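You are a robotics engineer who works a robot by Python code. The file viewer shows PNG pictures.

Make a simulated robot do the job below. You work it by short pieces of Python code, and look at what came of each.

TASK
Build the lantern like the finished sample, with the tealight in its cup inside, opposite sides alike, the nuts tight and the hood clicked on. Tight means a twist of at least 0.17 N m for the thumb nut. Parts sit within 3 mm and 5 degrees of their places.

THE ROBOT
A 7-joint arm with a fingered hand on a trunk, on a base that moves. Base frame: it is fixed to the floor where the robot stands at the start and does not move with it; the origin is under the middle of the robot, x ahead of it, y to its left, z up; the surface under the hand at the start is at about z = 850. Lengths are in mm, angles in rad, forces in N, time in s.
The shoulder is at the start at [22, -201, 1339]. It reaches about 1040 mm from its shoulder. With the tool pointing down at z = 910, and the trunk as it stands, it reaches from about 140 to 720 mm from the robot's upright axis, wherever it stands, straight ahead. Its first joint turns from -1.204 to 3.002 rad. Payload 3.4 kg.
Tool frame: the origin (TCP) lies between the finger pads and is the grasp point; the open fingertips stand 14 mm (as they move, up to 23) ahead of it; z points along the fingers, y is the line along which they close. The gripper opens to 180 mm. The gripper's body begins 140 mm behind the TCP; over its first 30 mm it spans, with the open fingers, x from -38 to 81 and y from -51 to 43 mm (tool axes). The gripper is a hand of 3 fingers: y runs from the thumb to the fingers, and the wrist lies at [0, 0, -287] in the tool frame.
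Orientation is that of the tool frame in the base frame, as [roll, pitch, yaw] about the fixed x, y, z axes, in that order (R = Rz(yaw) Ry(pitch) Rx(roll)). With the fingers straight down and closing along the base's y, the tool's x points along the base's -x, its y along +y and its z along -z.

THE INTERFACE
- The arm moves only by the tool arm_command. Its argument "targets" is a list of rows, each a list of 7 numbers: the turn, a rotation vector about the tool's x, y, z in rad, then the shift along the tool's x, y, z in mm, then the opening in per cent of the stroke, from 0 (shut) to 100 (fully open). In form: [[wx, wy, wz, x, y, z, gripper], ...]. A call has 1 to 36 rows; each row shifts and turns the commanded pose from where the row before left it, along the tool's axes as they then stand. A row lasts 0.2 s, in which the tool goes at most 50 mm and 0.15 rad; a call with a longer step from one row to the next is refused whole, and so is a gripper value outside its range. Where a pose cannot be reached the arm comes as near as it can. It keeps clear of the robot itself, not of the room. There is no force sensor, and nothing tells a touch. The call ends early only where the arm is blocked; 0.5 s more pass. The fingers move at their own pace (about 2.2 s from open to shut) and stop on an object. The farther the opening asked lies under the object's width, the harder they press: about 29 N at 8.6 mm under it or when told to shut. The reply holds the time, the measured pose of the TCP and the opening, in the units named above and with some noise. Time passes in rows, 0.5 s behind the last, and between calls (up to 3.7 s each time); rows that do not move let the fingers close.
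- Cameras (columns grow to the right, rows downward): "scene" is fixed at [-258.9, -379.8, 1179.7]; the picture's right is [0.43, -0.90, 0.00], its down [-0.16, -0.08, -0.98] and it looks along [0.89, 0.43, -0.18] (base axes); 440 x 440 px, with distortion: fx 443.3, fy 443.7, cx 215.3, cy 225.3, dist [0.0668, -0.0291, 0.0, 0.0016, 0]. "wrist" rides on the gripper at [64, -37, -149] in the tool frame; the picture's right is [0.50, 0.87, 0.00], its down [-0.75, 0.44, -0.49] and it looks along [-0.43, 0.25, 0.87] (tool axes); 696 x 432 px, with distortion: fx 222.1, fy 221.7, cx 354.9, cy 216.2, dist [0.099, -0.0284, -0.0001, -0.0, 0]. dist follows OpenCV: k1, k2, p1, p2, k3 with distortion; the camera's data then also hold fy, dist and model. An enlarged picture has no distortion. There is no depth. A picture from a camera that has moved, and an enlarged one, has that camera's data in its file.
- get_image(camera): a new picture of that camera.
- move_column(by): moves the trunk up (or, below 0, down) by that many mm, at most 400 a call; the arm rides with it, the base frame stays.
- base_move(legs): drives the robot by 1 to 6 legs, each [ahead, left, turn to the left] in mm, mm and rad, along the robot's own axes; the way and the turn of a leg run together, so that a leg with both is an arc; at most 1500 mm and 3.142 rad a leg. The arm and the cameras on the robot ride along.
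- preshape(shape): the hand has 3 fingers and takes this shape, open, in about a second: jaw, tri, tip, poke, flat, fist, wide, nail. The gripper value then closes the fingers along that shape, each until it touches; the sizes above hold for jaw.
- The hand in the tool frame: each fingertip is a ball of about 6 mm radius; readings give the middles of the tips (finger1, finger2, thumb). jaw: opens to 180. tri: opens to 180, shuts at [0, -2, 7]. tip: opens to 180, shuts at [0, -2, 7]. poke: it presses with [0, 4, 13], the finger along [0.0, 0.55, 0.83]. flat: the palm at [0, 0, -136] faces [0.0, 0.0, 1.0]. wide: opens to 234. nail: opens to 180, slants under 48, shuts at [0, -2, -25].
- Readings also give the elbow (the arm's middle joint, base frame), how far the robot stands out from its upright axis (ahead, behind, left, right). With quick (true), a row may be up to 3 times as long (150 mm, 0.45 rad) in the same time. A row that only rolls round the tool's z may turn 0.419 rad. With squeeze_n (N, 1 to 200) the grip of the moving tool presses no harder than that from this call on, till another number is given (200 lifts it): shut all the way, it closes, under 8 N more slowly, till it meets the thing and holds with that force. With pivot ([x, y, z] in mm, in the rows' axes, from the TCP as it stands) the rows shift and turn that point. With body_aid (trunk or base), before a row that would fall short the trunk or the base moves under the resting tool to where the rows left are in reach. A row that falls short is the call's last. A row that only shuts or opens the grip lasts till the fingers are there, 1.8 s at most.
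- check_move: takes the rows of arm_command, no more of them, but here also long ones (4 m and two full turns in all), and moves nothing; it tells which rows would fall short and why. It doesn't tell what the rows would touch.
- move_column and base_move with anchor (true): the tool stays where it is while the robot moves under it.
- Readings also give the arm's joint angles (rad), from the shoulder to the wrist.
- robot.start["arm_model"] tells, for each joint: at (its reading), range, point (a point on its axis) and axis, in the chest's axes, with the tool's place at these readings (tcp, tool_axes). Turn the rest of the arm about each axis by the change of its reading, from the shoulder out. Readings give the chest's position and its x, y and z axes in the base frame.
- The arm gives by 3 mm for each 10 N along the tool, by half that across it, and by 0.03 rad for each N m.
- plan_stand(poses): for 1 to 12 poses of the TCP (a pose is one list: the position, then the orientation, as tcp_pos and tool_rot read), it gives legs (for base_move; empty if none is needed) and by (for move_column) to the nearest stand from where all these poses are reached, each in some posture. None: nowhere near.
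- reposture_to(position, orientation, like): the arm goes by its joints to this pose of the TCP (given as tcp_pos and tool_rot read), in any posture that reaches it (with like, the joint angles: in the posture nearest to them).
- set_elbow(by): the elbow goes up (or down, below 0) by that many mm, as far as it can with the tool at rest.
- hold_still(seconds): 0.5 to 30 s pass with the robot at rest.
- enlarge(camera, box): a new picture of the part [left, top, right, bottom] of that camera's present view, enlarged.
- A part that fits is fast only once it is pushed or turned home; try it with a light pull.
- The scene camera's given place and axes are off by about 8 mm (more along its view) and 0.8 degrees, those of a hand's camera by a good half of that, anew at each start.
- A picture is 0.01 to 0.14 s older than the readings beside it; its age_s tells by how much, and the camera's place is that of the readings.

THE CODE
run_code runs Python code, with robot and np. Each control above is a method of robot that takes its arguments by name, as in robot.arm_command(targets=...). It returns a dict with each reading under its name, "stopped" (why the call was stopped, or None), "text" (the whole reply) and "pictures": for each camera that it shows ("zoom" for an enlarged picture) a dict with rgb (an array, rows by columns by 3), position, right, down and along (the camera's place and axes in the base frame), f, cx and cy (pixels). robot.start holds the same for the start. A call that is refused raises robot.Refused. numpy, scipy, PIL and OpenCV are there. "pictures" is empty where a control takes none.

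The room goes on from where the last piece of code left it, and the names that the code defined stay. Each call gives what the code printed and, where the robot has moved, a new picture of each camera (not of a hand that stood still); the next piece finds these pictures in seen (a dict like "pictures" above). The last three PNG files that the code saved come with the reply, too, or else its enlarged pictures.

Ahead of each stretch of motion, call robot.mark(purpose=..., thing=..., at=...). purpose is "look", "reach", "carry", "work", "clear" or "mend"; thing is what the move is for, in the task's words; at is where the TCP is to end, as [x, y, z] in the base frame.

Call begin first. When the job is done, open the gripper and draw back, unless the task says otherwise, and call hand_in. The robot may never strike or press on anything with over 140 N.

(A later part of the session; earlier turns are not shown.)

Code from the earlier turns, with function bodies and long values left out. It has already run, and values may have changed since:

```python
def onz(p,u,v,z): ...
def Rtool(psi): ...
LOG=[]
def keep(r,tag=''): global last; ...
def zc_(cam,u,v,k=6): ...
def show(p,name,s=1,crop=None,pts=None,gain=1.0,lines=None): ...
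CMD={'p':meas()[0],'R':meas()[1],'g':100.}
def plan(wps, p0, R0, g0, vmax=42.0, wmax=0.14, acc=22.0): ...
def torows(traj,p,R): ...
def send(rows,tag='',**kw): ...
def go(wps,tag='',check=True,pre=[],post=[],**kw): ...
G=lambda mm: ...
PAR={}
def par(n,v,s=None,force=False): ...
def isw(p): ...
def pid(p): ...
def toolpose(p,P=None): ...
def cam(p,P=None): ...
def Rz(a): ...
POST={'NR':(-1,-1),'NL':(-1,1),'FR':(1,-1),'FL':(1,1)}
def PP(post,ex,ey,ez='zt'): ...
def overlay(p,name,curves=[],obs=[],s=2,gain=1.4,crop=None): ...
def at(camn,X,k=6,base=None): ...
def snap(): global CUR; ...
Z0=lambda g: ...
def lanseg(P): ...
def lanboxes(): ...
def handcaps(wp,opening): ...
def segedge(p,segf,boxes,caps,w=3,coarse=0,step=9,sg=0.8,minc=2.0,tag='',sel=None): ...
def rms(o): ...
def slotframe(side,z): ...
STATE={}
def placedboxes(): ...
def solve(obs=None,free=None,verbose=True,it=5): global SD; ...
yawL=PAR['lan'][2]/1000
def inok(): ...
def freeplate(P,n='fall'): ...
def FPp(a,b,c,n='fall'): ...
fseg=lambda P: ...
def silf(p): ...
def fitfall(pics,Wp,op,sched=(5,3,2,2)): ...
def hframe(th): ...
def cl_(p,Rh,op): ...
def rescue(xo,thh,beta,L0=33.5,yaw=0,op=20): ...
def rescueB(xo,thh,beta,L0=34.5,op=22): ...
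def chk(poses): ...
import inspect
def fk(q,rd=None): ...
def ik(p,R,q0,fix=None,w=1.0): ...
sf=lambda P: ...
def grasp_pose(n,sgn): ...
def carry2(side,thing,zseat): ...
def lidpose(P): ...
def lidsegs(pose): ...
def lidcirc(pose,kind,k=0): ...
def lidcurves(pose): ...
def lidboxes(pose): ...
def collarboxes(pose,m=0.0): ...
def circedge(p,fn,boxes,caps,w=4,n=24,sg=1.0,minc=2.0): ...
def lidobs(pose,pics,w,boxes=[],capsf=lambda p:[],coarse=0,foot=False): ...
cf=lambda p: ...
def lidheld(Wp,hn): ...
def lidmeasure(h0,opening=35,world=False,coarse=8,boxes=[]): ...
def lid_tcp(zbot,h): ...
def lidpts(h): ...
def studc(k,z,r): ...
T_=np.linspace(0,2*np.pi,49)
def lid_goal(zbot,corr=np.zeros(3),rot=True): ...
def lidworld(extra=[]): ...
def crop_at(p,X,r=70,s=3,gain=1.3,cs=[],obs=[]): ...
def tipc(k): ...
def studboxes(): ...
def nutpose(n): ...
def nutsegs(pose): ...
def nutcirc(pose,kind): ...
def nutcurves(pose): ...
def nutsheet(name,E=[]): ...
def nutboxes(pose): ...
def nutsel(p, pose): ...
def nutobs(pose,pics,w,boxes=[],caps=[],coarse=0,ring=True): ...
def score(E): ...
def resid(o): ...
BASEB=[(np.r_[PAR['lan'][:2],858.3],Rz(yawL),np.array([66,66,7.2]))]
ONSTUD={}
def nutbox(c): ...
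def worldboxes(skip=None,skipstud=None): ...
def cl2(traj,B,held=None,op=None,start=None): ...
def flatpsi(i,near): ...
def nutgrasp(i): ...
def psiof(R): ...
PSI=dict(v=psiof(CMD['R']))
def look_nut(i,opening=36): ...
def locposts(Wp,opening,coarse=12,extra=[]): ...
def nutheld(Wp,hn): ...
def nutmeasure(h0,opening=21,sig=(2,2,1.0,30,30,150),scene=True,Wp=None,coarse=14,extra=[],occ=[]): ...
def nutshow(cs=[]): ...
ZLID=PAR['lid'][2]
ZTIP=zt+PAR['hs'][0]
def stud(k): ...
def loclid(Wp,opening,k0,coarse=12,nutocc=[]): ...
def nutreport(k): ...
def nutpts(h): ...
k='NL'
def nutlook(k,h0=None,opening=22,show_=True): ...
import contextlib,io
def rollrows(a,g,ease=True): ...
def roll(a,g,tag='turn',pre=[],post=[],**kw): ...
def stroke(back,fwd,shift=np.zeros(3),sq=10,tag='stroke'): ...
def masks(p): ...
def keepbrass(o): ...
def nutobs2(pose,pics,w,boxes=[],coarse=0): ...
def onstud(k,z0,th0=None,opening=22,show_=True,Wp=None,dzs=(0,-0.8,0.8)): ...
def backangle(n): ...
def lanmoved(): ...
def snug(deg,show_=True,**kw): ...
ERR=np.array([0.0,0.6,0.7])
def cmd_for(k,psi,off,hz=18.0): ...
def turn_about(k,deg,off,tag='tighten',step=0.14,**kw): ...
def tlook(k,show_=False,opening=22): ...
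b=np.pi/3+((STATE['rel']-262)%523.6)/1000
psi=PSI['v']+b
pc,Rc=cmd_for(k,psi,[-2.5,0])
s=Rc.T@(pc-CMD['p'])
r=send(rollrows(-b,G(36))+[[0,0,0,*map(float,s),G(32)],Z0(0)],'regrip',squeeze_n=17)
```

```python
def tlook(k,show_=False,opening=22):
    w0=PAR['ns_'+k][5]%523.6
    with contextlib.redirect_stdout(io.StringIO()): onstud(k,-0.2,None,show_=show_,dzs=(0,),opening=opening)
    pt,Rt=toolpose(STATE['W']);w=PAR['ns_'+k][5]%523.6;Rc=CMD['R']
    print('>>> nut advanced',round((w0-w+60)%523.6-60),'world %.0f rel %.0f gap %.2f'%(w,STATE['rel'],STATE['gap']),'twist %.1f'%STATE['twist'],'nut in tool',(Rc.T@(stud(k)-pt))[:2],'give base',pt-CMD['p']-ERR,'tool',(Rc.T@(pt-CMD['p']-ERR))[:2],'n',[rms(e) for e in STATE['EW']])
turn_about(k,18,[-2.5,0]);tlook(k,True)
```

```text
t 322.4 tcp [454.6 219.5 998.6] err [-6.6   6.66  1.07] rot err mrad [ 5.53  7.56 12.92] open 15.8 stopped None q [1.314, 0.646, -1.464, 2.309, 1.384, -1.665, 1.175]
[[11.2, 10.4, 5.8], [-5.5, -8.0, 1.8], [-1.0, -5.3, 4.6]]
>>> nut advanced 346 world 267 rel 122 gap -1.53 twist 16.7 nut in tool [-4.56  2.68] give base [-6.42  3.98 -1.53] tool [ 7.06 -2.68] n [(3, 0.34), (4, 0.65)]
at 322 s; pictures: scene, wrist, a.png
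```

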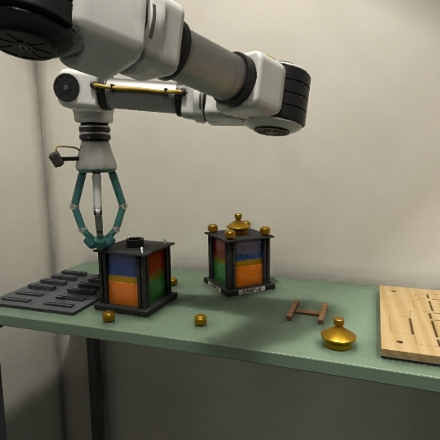

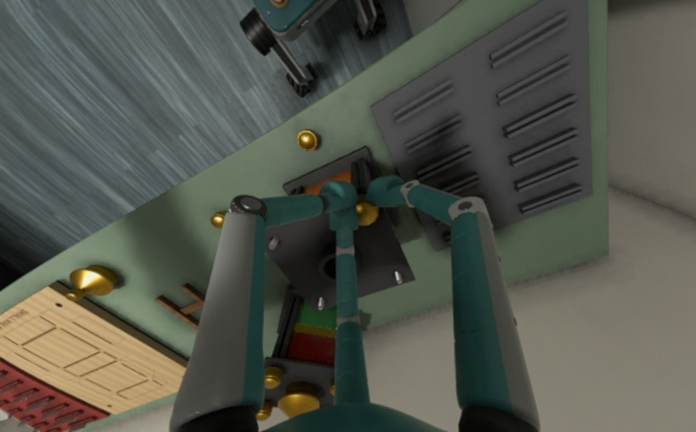

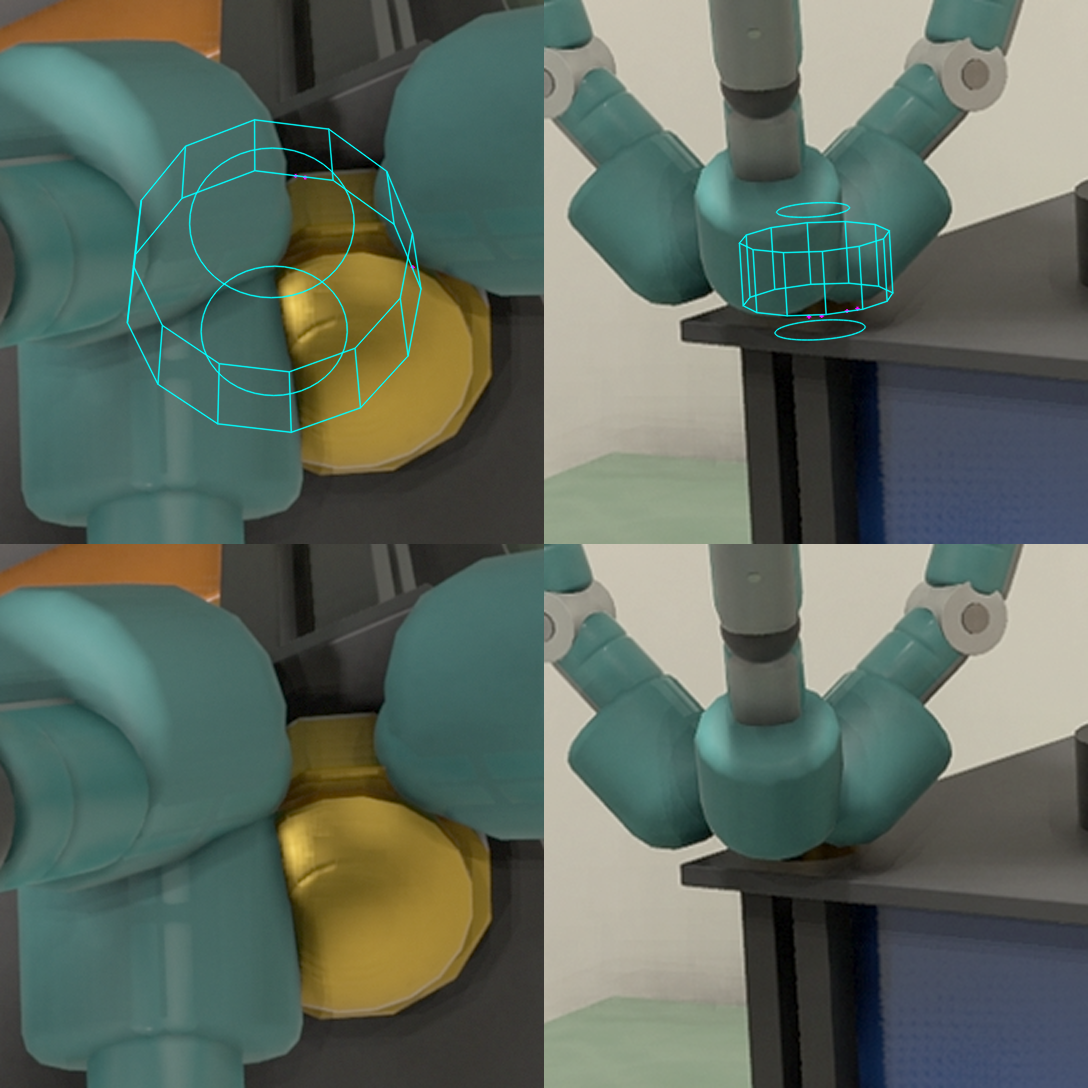

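```python
robot.mark(purpose='mend',thing='thumb nut',at=CMD['p'].round(1).tolist())
send([Z0(G(44))],'open');print(last['fingertips'])
PAR['ns_NL'][5]=89
tlook(k,True,44);lanmoved()
```

```text
t 324.0 tcp [462.6 214.8 998.3] err [1.4  1.96 0.77] rot err mrad [ 2.98 -2.24  2.91] open 44.3 stopped None q [1.318, 0.648, -1.464, 2.304, 1.381, -1.674, 1.18]
[[25.0, 14.7, 7.4], [-23.7, 13.6, 8.0], [0.6, -28.3, 6.8]]
>>> nut advanced 31 world 58 rel 450 gap 0.68 twist 3.2 nut in tool [1.59 1.1 ] give base [-1.42  0.06 -0.06] tool [ 0.91 -1.1 ] n [(20, 0.63)]
lantern moved [-0.34  1.92 38.48] [(15, 3.52), (4, 1.81), (3, 2.29)]
at 324 s; pictures: scene, wrist, a.png
```

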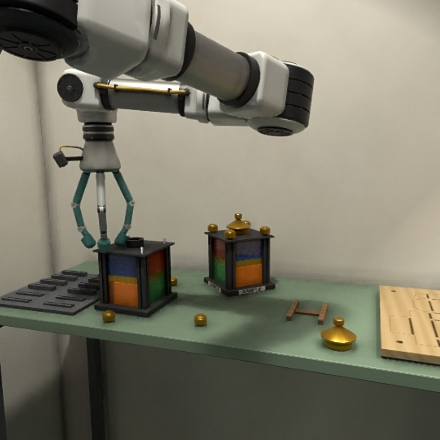

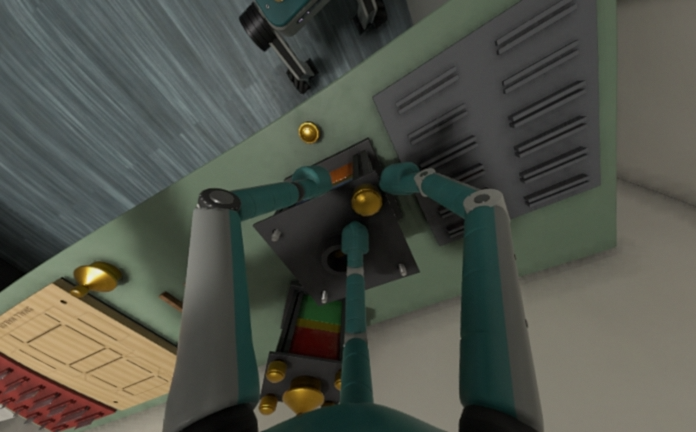

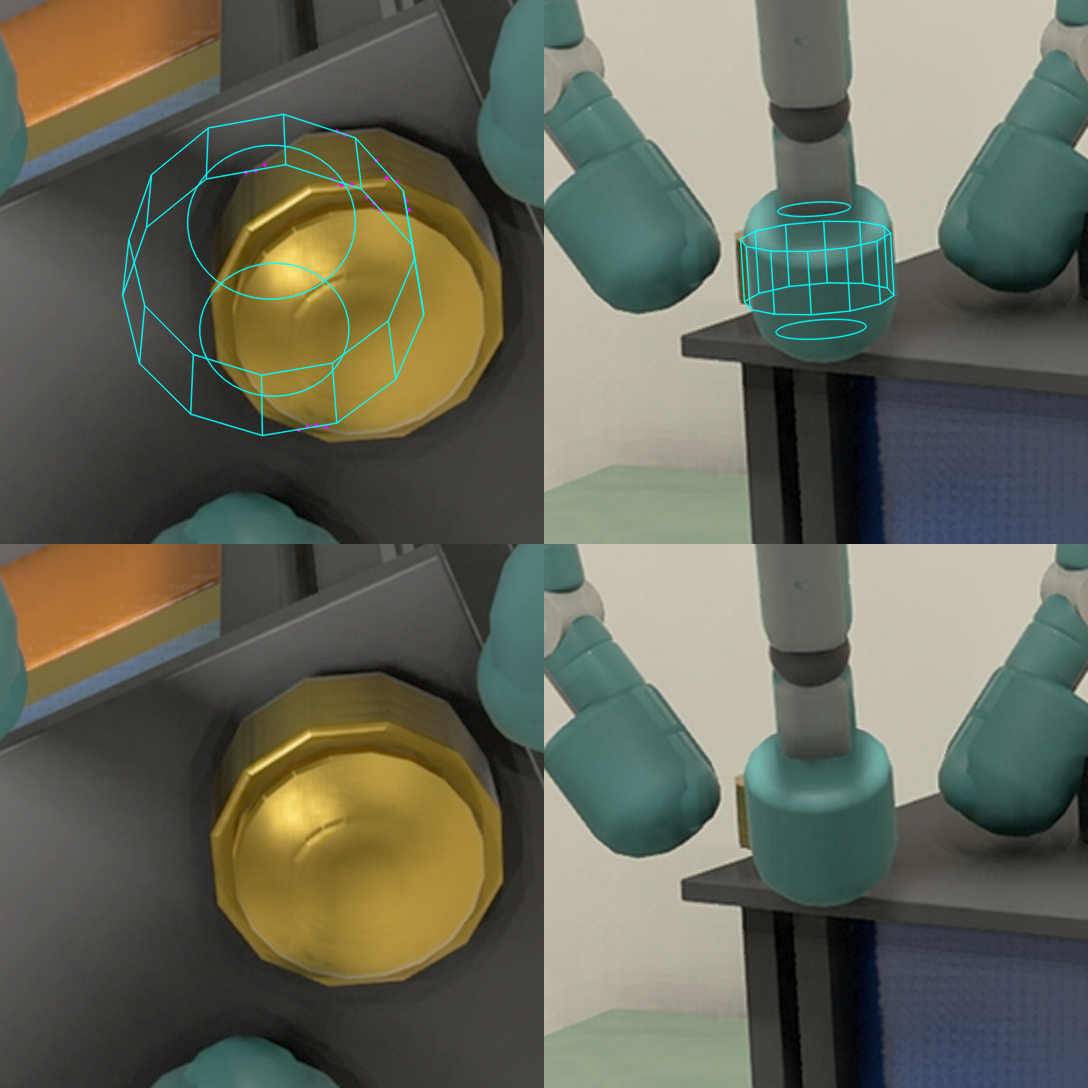

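```python
Wp=snap();LAN_OLD=PAR['lan'].copy();LIDREL=(Rz(-LAN_OLD[2]/1000)@(PAR['lid'][:3]-np.r_[LAN_OLD[:2],0]),PAR['lid'][5]-LAN_OLD[2],PAR['lid'][3:5].copy())
Sa=at('scene',np.r_[LAN_OLD[:2],925],4);Wa=at('wrist',np.r_[LAN_OLD[:2],975],2)
overlay(Sa,'a.png',list(lanseg(PAR))+lidcurves(lidpose),s=2.2);overlay(Wa,'b.png',lidcurves(lidpose)+[tipc(j)(PAR,T_) for j in POST],s=1.6);show(Sa,'c.png',2.2,gain=1.4)
```

```text
at 324 s; pictures: a.png, b.png, c.png
```

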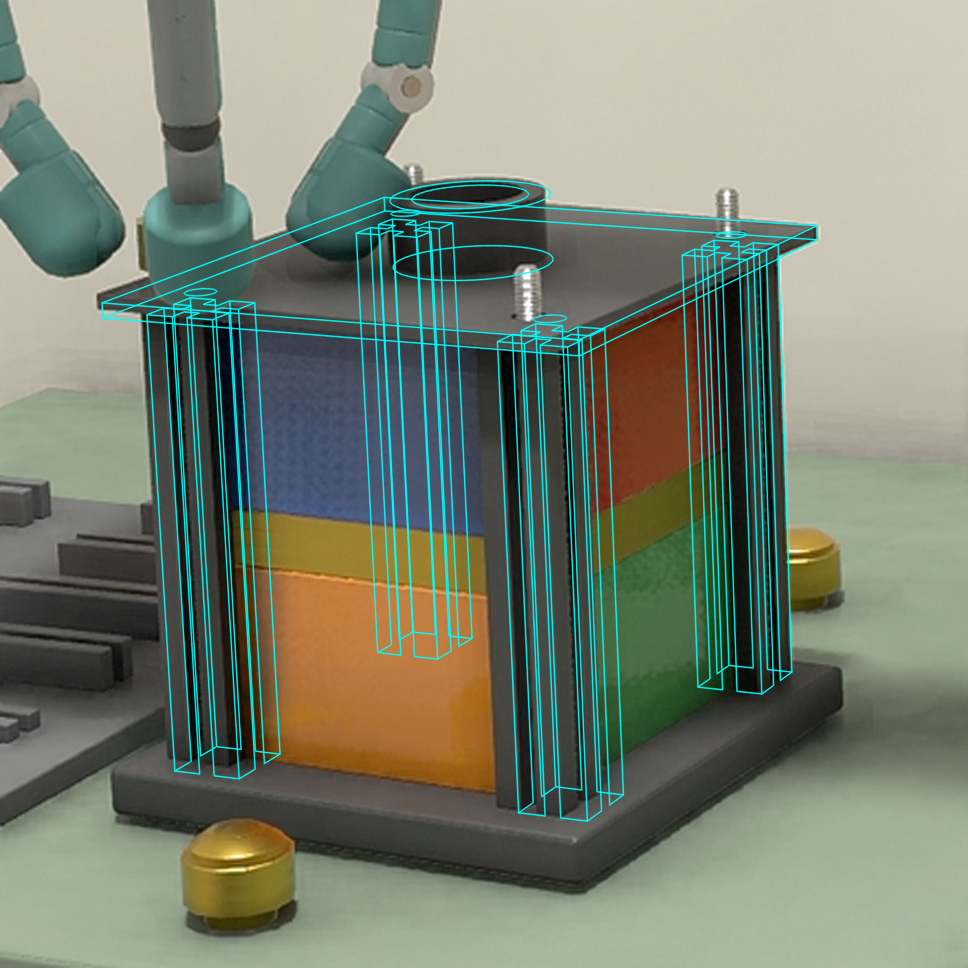

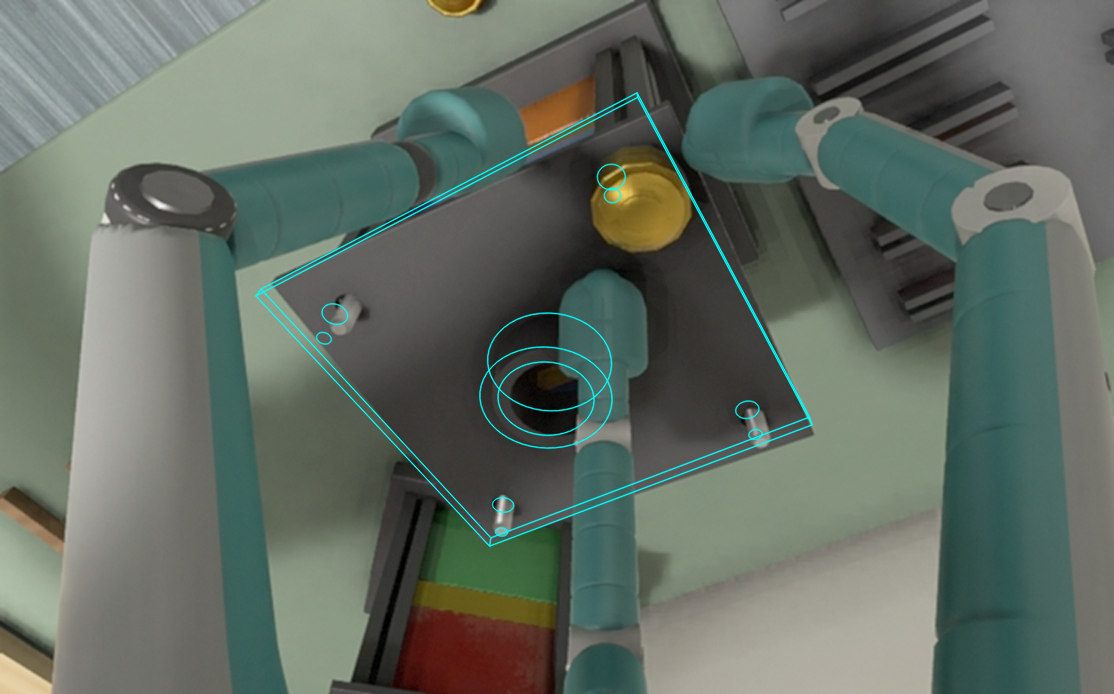

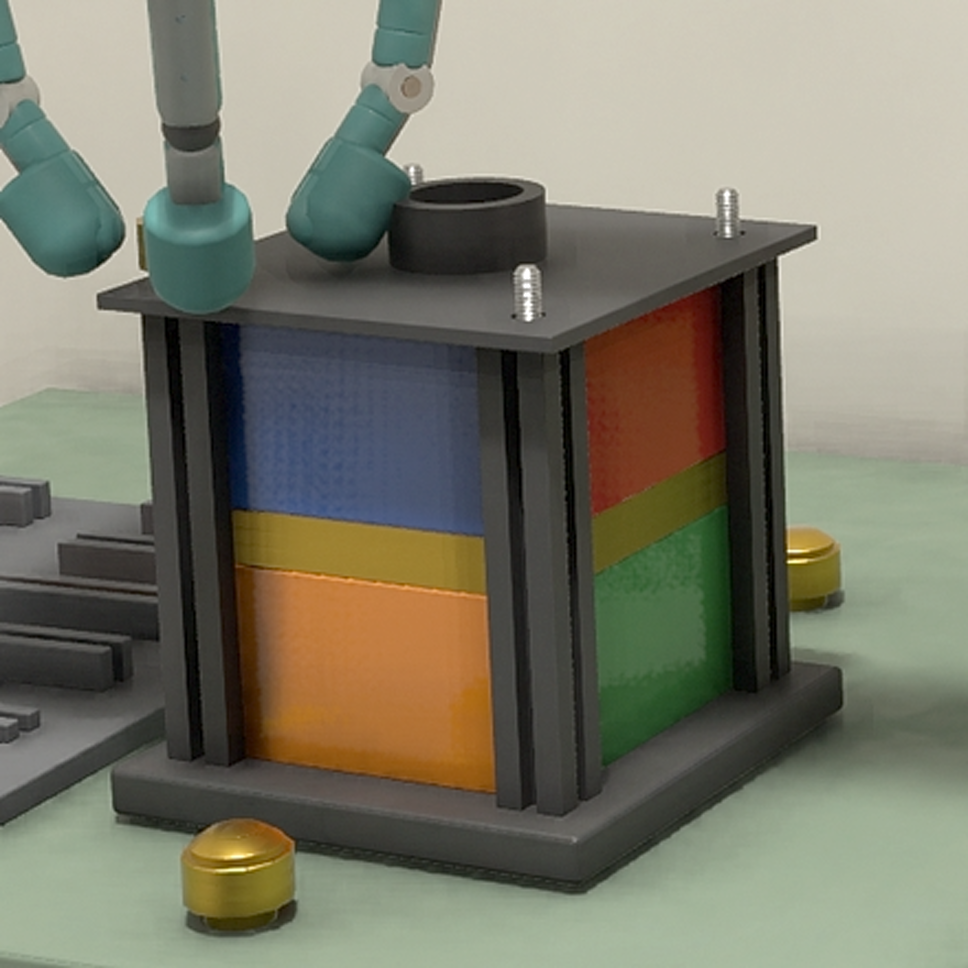

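```python
def lidpose(P):
    R=Rz(P['lan'][2]/1000);return np.r_[P['lan'][:2],0]+R@LIDREL[0],R@Rz(LIDREL[1]/1000)
def setlan():
    global yawL
    yawL=PAR['lan'][2]/1000;BASEB[0]=(np.r_[PAR['lan'][:2],858.3],Rz(yawL),np.array([66,66,7.2]))
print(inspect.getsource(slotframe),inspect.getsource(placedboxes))
c=cam(Wa);X={j:onz(c,u/1.6,v/1.6,ZTIP) for j,(u,v) in dict(NR=(340,327),FR=(501,529),FL=(761,441)).items()}
cen=(X['NR']+X['FL'])/2;d1=X['FR']-X['NR'];d2=X['FL']-X['FR'];yw=(np.arctan2(d1[1],d1[0])+np.arctan2(d2[1],d2[0])-np.pi/2)/2;print(cen,yw)
def refitlan(Wp,opening,k0,init=None):
    if init is not None: PAR['lan']=np.array(init,float)
    par('lan',PAR['lan'].copy(),[3,3,40],force=True);setlan();o,R=lidpose(PAR)
    SP=[at('scene',PP(j,'0','0','zb+45')(PAR),5) for j in('NL','NR','FR')];SL=[at('scene',o+R@[-45,30,0],6),at('scene',o+R@[20,-40,0],6)]
    for w,c in((3,8),(4,0),(3,0),(2,0)):
        setlan();BX=lanboxes()+placedboxes()+lidboxes(lidpose)
        E=[e for e in[segedge(p,lanseg,BX,[],w,c,sg=1.5) for p in SP] if e]
        with contextlib.redirect_stdout(io.StringIO()):
            l=PAR['lan'].copy();EL=loclid(Wp,opening,k0,coarse=12 if c else 3)
        solve(E+EL,['lan',pid(Wp)],False)
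    setlan();print('lan',PAR['lan'],'moved',PAR['lan']-LAN_OLD,PAR[pid(Wp)],[rms(e) for e in E],np.median(np.abs(np.concatenate([resid(e) for e in EL]))))
PAR[pid(Wp)][:]=0
refitlan(Wp,44,'NL',[cen[0],cen[1],yw*1000])
overlay(Sa,'a.png',list(lanseg(PAR))+lidcurves(lidpose),s=2.2)
onstud('NL',-0.2,None,opening=44,Wp=Wp,show_=False,dzs=(0,));wa=STATE['pics'][0];overlay(wa,'b.png',nutcurves(STATE['pose']),STATE['EW'],s=1.5)
cv=at('wrist',np.r_[PAR['lan'][:2],985],6);show(cv,'c.png',1.2,gain=2.2)
```

```text
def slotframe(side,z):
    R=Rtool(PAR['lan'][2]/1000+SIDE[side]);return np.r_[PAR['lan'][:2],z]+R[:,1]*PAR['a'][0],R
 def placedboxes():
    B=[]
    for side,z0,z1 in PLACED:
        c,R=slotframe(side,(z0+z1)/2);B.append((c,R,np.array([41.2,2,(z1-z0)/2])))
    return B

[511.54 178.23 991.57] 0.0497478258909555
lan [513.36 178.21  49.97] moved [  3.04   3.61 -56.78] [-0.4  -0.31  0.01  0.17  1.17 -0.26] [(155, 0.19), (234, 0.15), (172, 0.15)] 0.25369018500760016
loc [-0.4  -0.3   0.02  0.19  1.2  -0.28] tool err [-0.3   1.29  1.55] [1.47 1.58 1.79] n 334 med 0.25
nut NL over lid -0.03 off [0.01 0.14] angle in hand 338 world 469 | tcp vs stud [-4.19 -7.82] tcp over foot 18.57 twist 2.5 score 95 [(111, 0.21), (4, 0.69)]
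at 324 s; pictures: a.png, b.png, c.png
```

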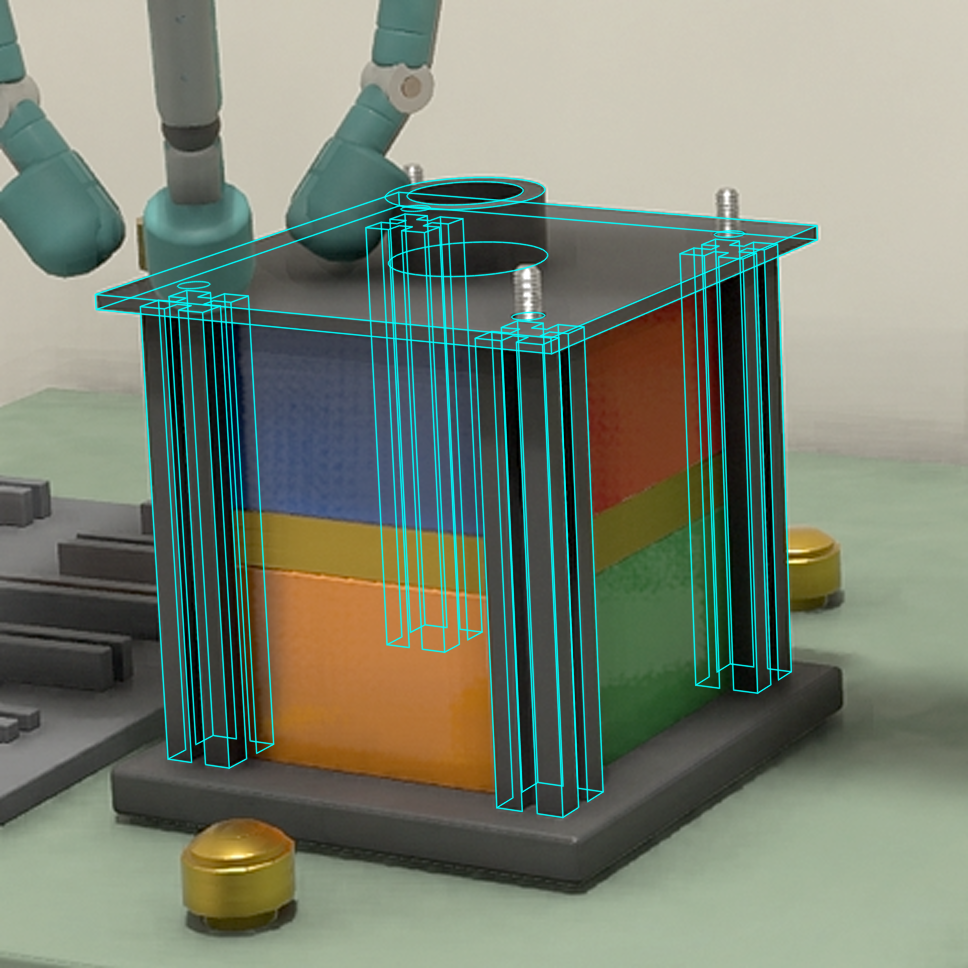

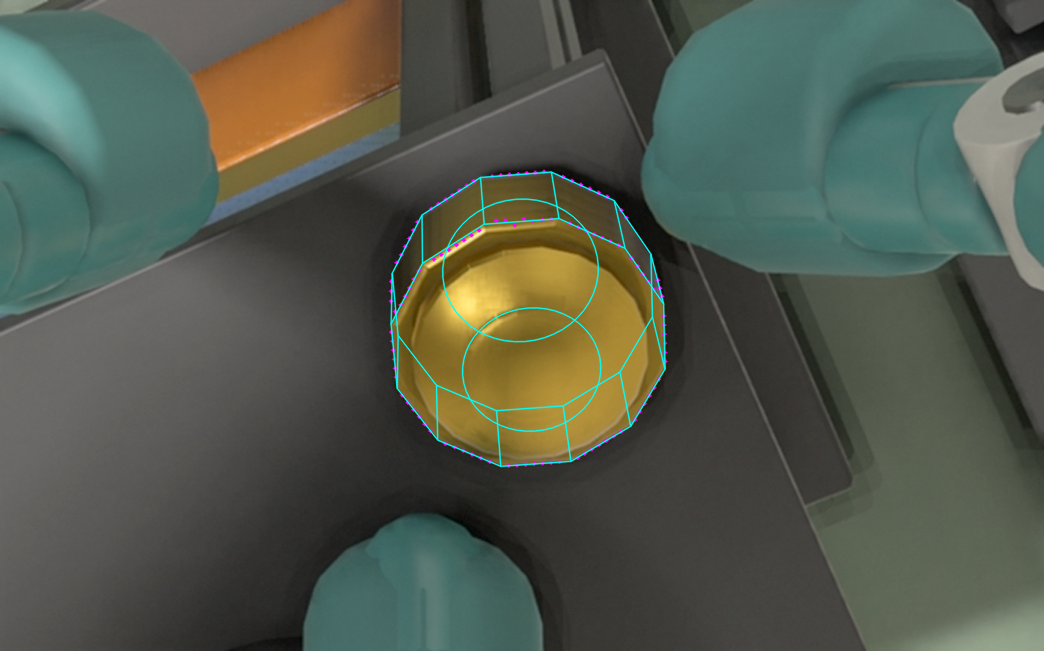

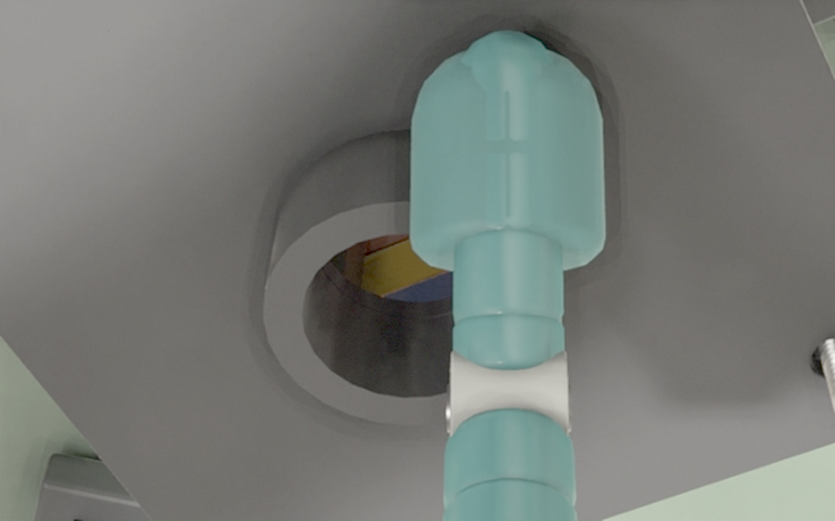

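```python
ERR=np.array([0.0,0.9,1.1]);k='NL'
b=(STATE['rel']-262)/1000;psi=PSI['v']+b;pc,Rc=cmd_for(k,psi,[0,0]);print(pc-CMD['p'])
robot.mark(purpose='work',thing='thumb nut',at=pc.round(1).tolist())
r=go([dict(p=pc,R=Rc,g=G(32),v=6)],'regrip',post=[Z0(0)],squeeze_n=16);PSI['v']=psi;print(r['fingertips'])
tlook(k);roll(np.radians(22),0,'check');tlook(k,True);lanmoved()
```

```text
[ 3.92  8.11 -0.4 ]
t 325.9 tcp [465.3 221.  998.1] err [0.18 0.05 0.97] rot err mrad [2.59 3.11 2.36] open 25.1 stopped None q [1.321, 0.628, -1.466, 2.279, 1.382, -1.669, 1.1]
[[13.6, 8.4, 6.4], [-13.7, 8.1, 6.1], [0.4, -14.8, 5.6]]
>>> nut advanced -5 world 473 rel 265 gap -0.07 twist 4.2 nut in tool [-0.37  0.38] give base [-0.53  0.02 -0.08] tool [ 0.37 -0.38] n [(66, 0.35)]
t 326.7 tcp [465.3 219.6 998.6] err [ 0.18 -1.35  1.47] rot err mrad [ 0.54 -1.5   2.33] open 24.8 stopped None q [1.299, 0.621, -1.443, 2.279, 1.372, -1.693, 1.484]
[[15.6, 3.9, 5.8], [-9.9, 12.5, 6.5], [-0.3, -15.1, 4.9]] [1.571, -4.363]
>>> nut advanced -6 world 480 rel 132 gap -0.47 twist 3.5 nut in tool [0.6  0.46] give base [-0.23 -0.72 -0.43] tool [-0.6  -0.46] n [(60, 0.2), (7, 0.26)]
lantern moved [-0.04 -0.04 -0.05] [(161, 0.19), (232, 0.16), (172, 0.14)]
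at 327 s; pictures: scene, wrist, a.png
```

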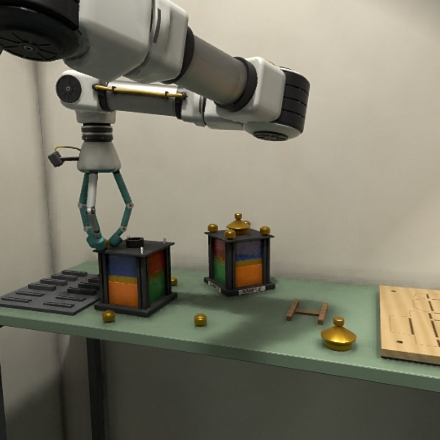

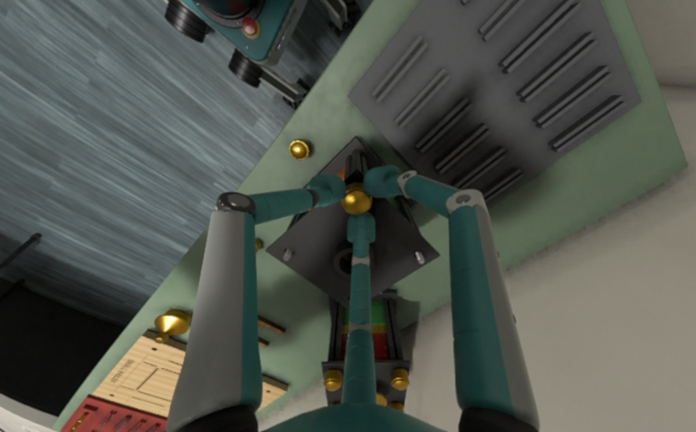

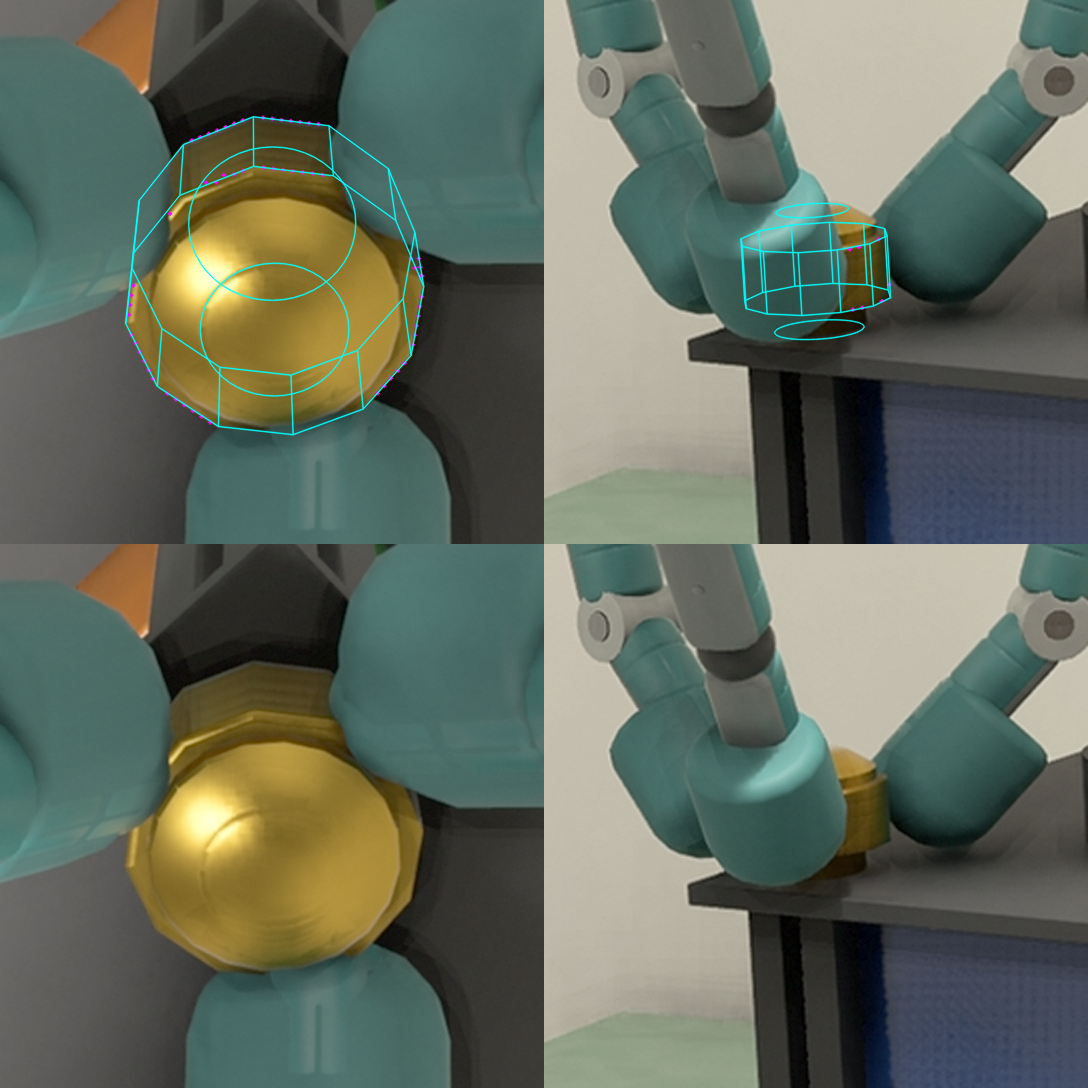

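```python
print({kk:last[kk] for kk in('tcp_pos','tool_rot','joint angles')})
send([Z0(G(42))],'open');print(last['fingertips']);tlook(k,False,42)
for e in LOG[-26:]: print(e[0],e[1]['time_s'],e[1]['tcp_pos'],e[1]['tool_rot'],e[1]['joint angles'])
```

```text
{'tcp_pos': [465.3, 219.6, 998.6], 'tool_rot': [3.14, 0.0, 1.917], 'joint angles': [1.299, 0.621, -1.443, 2.279, 1.372, -1.693, 1.484]}
t 327.9 tcp [463.8 221.5 997.9] err [-1.32  0.55  0.77] rot err mrad [-0.2   0.56  2.33] open 43.1 stopped None q [1.297, 0.621, -1.443, 2.279, 1.374, -1.691, 1.484]
[[23.9, 12.6, 7.7], [-22.6, 13.8, 7.1], [0.1, -26.5, 7.4]]
>>> nut advanced 4 world 476 rel 129 gap -0.23 twist 2.3 nut in tool [-0.52  0.92] give base [-1.04  0.18 -0.29] tool [ 0.52 -0.92] n [(120, 0.46), (13, 0.18)]
turn 268.4 [459.8, 217.8, 1003.1] [-3.137, -0.001, 0.522] [1.237, 0.628, -1.368, 2.306, 1.363, -1.751, 2.876]
stroke 277.4 [461.3, 215.1, 1000.4] [-3.136, 0.0, 0.526] [1.234, 0.634, -1.37, 2.307, 1.36, -1.747, 2.868]
stroke 285.6 [460.1, 215.7, 1001.8] [-3.139, -0.001, 0.567] [1.229, 0.63, -1.37, 2.304, 1.353, -1.752, 2.827]
stroke 294.6 [459.8, 214.8, 999.0] [3.139, 0.0, 0.487] [1.227, 0.627, -1.37, 2.306, 1.349, -1.756, 2.909]
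stroke 301.8 [459.6, 215.5, 999.1] [3.141, -0.002, -2.987] [1.365, 0.648, -1.504, 2.307, 1.403, -1.641, 0.119]
snug 302.7 [459.6, 215.3, 999.1] [-3.142, -0.001, 2.91] [1.353, 0.648, -1.496, 2.307, 1.395, -1.648, 0.504]
snug 303.5 [459.5, 215.2, 999.0] [3.139, 0.0, 2.529] [1.332, 0.644, -1.473, 2.306, 1.389, -1.665, 0.88]
snug 304.4 [459.1, 215.4, 999.2] [3.14, -0.001, 2.289] [1.318, 0.642, -1.459, 2.307, 1.384, -1.677, 1.121]
snug 305.2 [459.2, 215.3, 999.1] [3.141, -0.004, 1.904] [1.293, 0.641, -1.435, 2.306, 1.375, -1.696, 1.503]
snug 306.0 [460.5, 216.4, 999.3] [-3.14, -0.004, 1.52] [1.285, 0.639, -1.426, 2.306, 1.372, -1.703, 1.883]
snug 306.8 [458.9, 215.5, 998.2] [-3.137, -0.002, 1.138] [1.258, 0.635, -1.401, 2.306, 1.365, -1.724, 2.26]
snug 307.6 [458.4, 215.3, 998.2] [-3.141, -0.001, 0.821] [1.237, 0.63, -1.381, 2.306, 1.356, -1.745, 2.578]
snug 308.4 [459.9, 214.5, 998.1] [-3.138, -0.001, 0.48] [1.227, 0.628, -1.368, 2.307, 1.354, -1.752, 2.918]
open 310.1 [459.5, 215.5, 1000.7] [-3.138, -0.003, 0.473] [1.229, 0.63, -1.367, 2.307, 1.354, -1.752, 2.922]
regrip 312.9 [458.7, 216.6, 1000.0] [-3.14, -0.004, 2.43] [1.332, 0.642, -1.473, 2.307, 1.391, -1.665, 0.984]
snug 313.9 [458.7, 215.5, 998.0] [-3.14, -0.007, 2.017] [1.304, 0.642, -1.447, 2.306, 1.382, -1.684, 1.389]
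snug 314.8 [457.5, 218.3, 998.4] [-3.137, -0.007, 1.758] [1.286, 0.637, -1.431, 2.306, 1.374, -1.696, 1.651]
open 316.2 [458.8, 216.7, 997.8] [-3.137, -0.004, 1.752] [1.286, 0.641, -1.431, 2.306, 1.375, -1.698, 1.653]
open 317.1 [458.7, 217.0, 997.8] [-3.137, -0.004, 1.752] [1.286, 0.639, -1.431, 2.306, 1.375, -1.698, 1.653]
regrip 319.8 [463.1, 213.3, 998.5] [3.14, -0.002, 2.958] [1.347, 0.649, -1.496, 2.3, 1.391, -1.644, 0.445]
tighten 321.1 [463.2, 211.9, 998.5] [3.138, -0.003, 2.55] [1.321, 0.651, -1.471, 2.302, 1.379, -1.665, 0.853]
tighten 322.4 [454.6, 219.5, 998.6] [-3.139, -0.009, 2.236] [1.314, 0.646, -1.464, 2.309, 1.384, -1.665, 1.175]
open 324.0 [462.6, 214.8, 998.3] [3.138, -0.001, 2.226] [1.318, 0.648, -1.464, 2.304, 1.381, -1.674, 1.18]
regrip 325.9 [465.3, 221.0, 998.1] [-3.141, -0.004, 2.301] [1.321, 0.628, -1.466, 2.279, 1.382, -1.669, 1.1]
check 326.7 [465.3, 219.6, 998.6] [3.14, 0.0, 1.917] [1.299, 0.621, -1.443, 2.279, 1.372, -1.693, 1.484]
open 327.9 [463.8, 221.5, 997.9] [-3.141, 0.0, 1.917] [1.297, 0.621, -1.443, 2.279, 1.374, -1.691, 1.484]
at 328 s; pictures: scene, wrist, 1689_zoom.png, 1690_zoom.png, 1691_zoom.png
```

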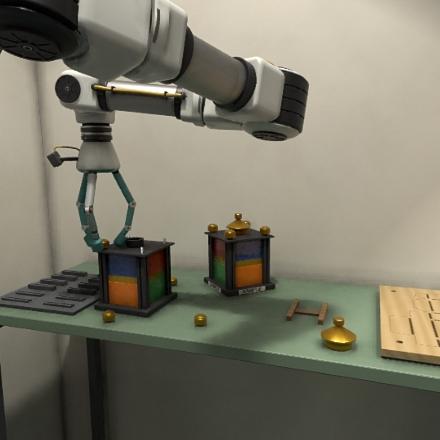

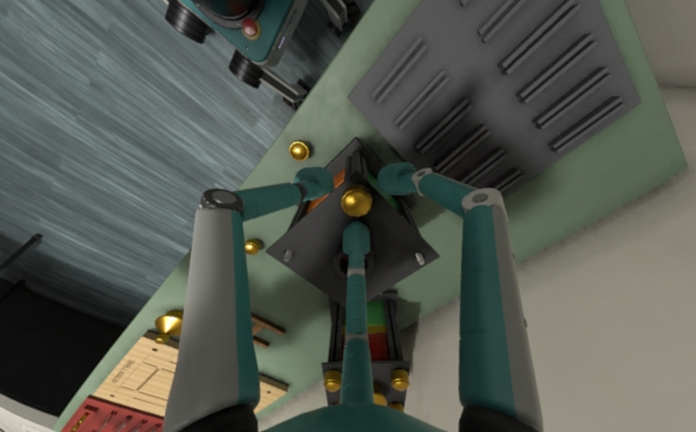

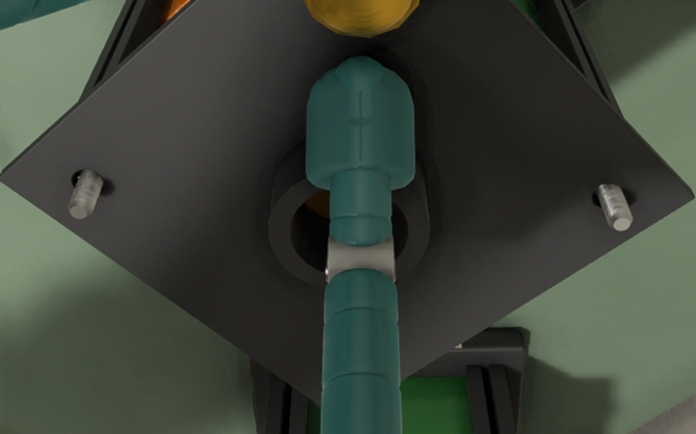

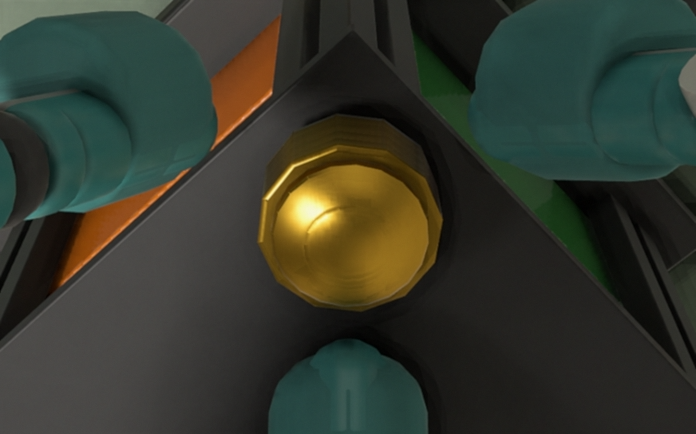

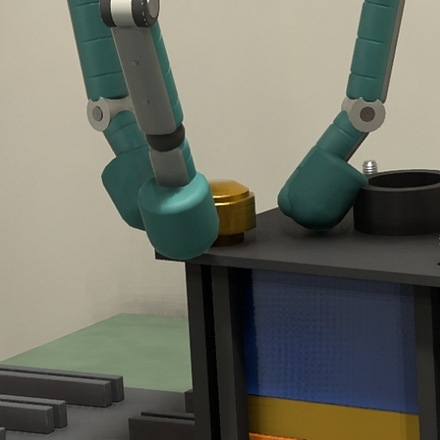

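```python
ONSTUD['NL']=ZLID-0.2
def look_nut(i,opening=36):
    Wp=snap();n='nut%d'%i;pose=nutpose(n);wa=at('wrist',PAR[n][:3]+[0,0,12],6);CP=handcaps(Wp,opening)
    par(n,PAR[n].copy(),[0.4,0.4,0.15,0.1,0.1,100],force=True);sa=at('scene',PAR[n][:3]+[0,0,12],6)
    try: EP=locposts(Wp,opening)
    except Exception as e: EP=[];print('no posts',e)
    for w,c in((3,20),(5,0),(3,0),(2.5,0)):
        E=nutobs(pose,[wa],w,[],CP,c,ring=False);solve(E+EP,[pid(Wp),n],False)
    pt,Rt=toolpose(Wp);pg=nutgrasp(i)
    print('pose',PAR[pid(Wp)],PAR[n],[rms(e) for e in E+EP],'tool err',pt-CMD['p'],'to go',pg-pt,'rel',(PAR[n][5]-psiof(Rt)*1000)%523.6)
    STATE.update(nut=i,dgrasp=pg-pt,W=Wp);overlay(wa,'a.png',nutcurves(pose),E,s=1.2);show(sa,'b.png',1.5,gain=1.3)
i=2;psi=flatpsi(i,0.4);pg=nutgrasp(i);e=pg+[0.5,-1.2,2.5];p=CMD['p'].copy();Rg=Rtool(psi);dpsi=psi-PSI['v']
wps=[dict(p=p+[0,0,32],v=20,r=10),dict(p=[455,110,1034],R=Rtool(PSI['v']+0.42*dpsi),r=40),dict(p=np.r_[e[:2],985],R=Rtool(PSI['v']+0.8*dpsi),g=G(36),r=60),dict(p=e+[0,0,28],R=Rg,r=5),dict(p=e,v=12)]
tr=plan(wps,CMD['p'],CMD['R'],CMD['g']);cl=cl2(tr,worldboxes(i));print(len(tr),cl);assert min(cl[1:])>=5
robot.mark(purpose='reach',thing='thumb nut',at=pg.round(1).tolist())
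go(wps,'reach nut2');PSI['v']=psi;look_nut(i)
```

```text
17 [6, 8, 14, 15, 17, 29, 29, 31, 31, 41, 60, 69, 67, 60, 60, 61, 64]
t 331.8 tcp [467.4  -1.  871.7] err [-0.27  0.7   0.62] rot err mrad [ 3.7   0.45 -0.41] open 37.3 stopped None q [1.08, 1.197, -1.618, 2.354, 1.073, -1.349, -0.548]
pose [ 1.48 -0.6  -0.61 -0.1  -0.91 -0.63] [467.02  -0.65 851.06  -0.     0.   654.98] [(98, 0.32), (46, 0.41), (46, 0.38), (44, 0.37), (46, 0.37)] tool err [-1.43  1.27  0.31] to go [ 0.78 -0.21 -2.84] rel 261.18794868413414
at 332 s; pictures: scene, wrist, a.png, b.png
```

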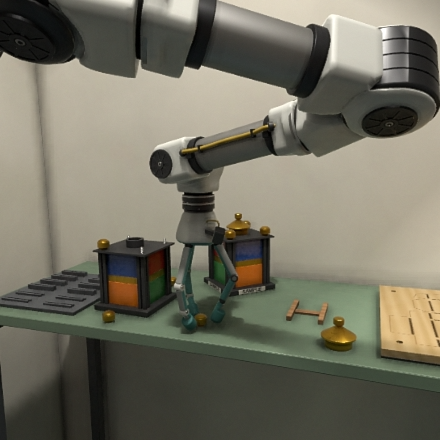

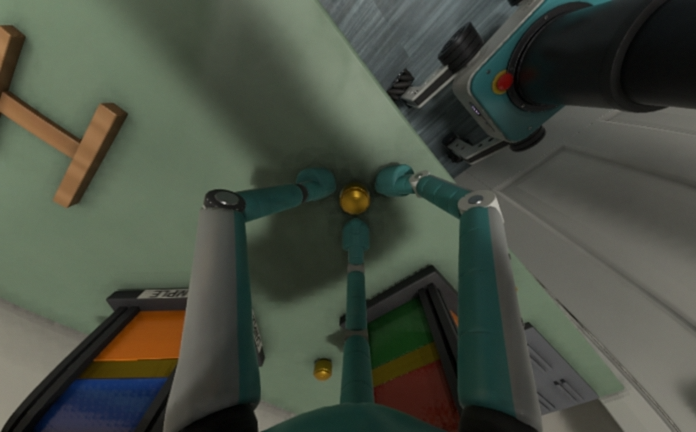

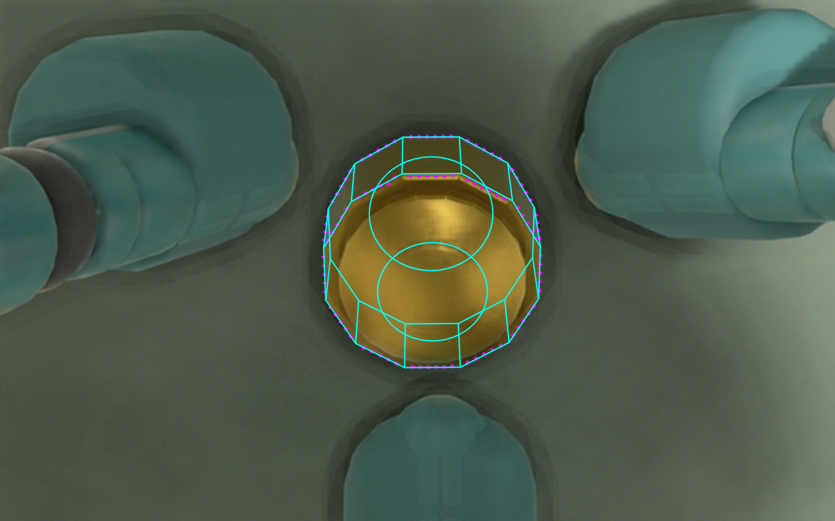

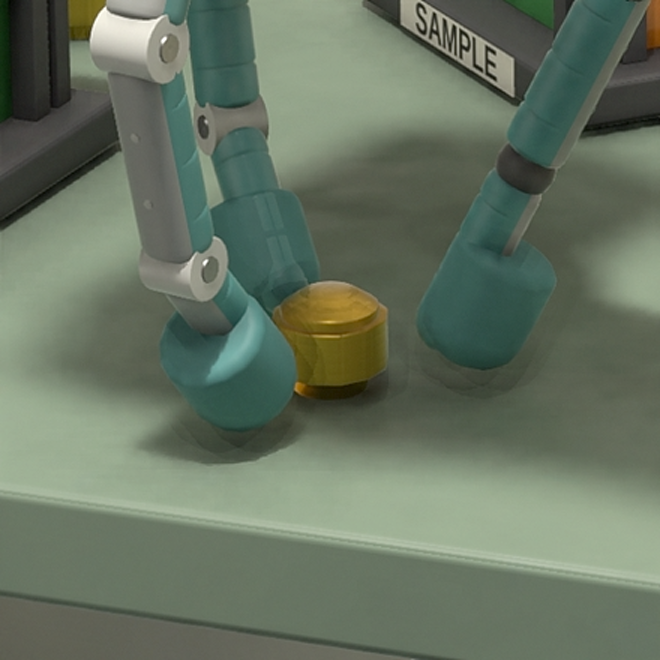

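```python
def nutfit(h0,opening=22,Wp=None,extra=[],occ=[],dzs=(0,-2,2),dys=(0,),show_=True):
    Wp=Wp or snap();hn='h_'+pid(Wp);pose=nutheld(Wp,hn);par(hn,h0,1,force=True);o,R=pose(PAR)
    wa=at('wrist',o+R@[0,0,12],6);sa=at('scene',o+R@[0,0,8],6);pp=PAR[pid(Wp)].copy();best=None
    for dz in dzs:
      for dy in dys:
        par(hn,np.array(h0,float)+[0,dy,dz,0,0,0],[2,2,1.5,20,20,150],force=True);PAR[pid(Wp)]=pp.copy()
        for w,c in((3,16),(4,0),(3,0)):
            E=nutobs2(pose,[wa],w,[],c)
            if E: solve(E,[hn],False)
        for w in(4,3,2):
            E=nutobs2(pose,[wa,sa],w,occ);solve(E+extra,[hn]+([pid(Wp)] if extra else []),False)
        s=sum(score([e])*(1 if isw(e[0]) else 2) for e in E)
        if best is None or s>best[0]: best=(s,PAR[hn].copy(),PAR[pid(Wp)].copy(),E)
    PAR[hn],PAR[pid(Wp)],E=best[1:];print('nut in hand',PAR[hn],'score %.0f'%best[0],[rms(e) for e in E])
    STATE.update(W=Wp,hn=hn,pose=pose,EW=E,pics=[wa,sa])
    if show_: nutshow()
    return PAR[hn].copy()
r=go([dict(p=CMD['p']+STATE['dgrasp'],v=5,g=G(32))],'grip nut2',post=[Z0(0)],squeeze_n=10);print(r['fingertips'])
h=nutfit([0,0,17,0,0,262],show_=False)
k='FR';robot.mark(purpose='carry',thing='thumb nut',at=(stud(k)+[0,0,ZLID+4+18]).round(1).tolist())
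r=go([dict(p=CMD['p']+[0,0,16],v=8)],'lift nut2');print(r['fingertips'])
h=nutfit(h,dzs=(0,2,4))
```

```text
t 333.6 tcp [468.6  -0.1 868.9] err [0.15 1.82 0.66] rot err mrad [ 3.7   0.45 -0.41] open 23.8 stopped None q [1.077, 1.194, -1.62, 2.347, 1.07, -1.346, -0.55]
[[14.3, 8.1, 6.5], [-13.6, 7.6, 7.0], [-0.2, -16.8, 6.3]]
nut in hand [  0.63  -0.59  17.53  32.49  14.54 281.97] score 74 [(71, 0.31), (12, 0.5)]
t 334.8 tcp [468.5  -1.1 886.2] err [0.05 0.82 1.96] rot err mrad [ 4.63  0.83 -0.41] open 23.2 stopped None q [1.1, 1.208, -1.599, 2.372, 1.105, -1.37, -0.553]
[[15.3, 8.1, 7.4], [-13.6, 7.6, 7.0], [-0.2, -16.8, 6.3]]
nut in hand [  0.73  -0.96  18.12  61.1   45.4  275.02] score 60 [(70, 0.46), (11, 0.83)]
at 335 s; pictures: scene, wrist, a.png
```

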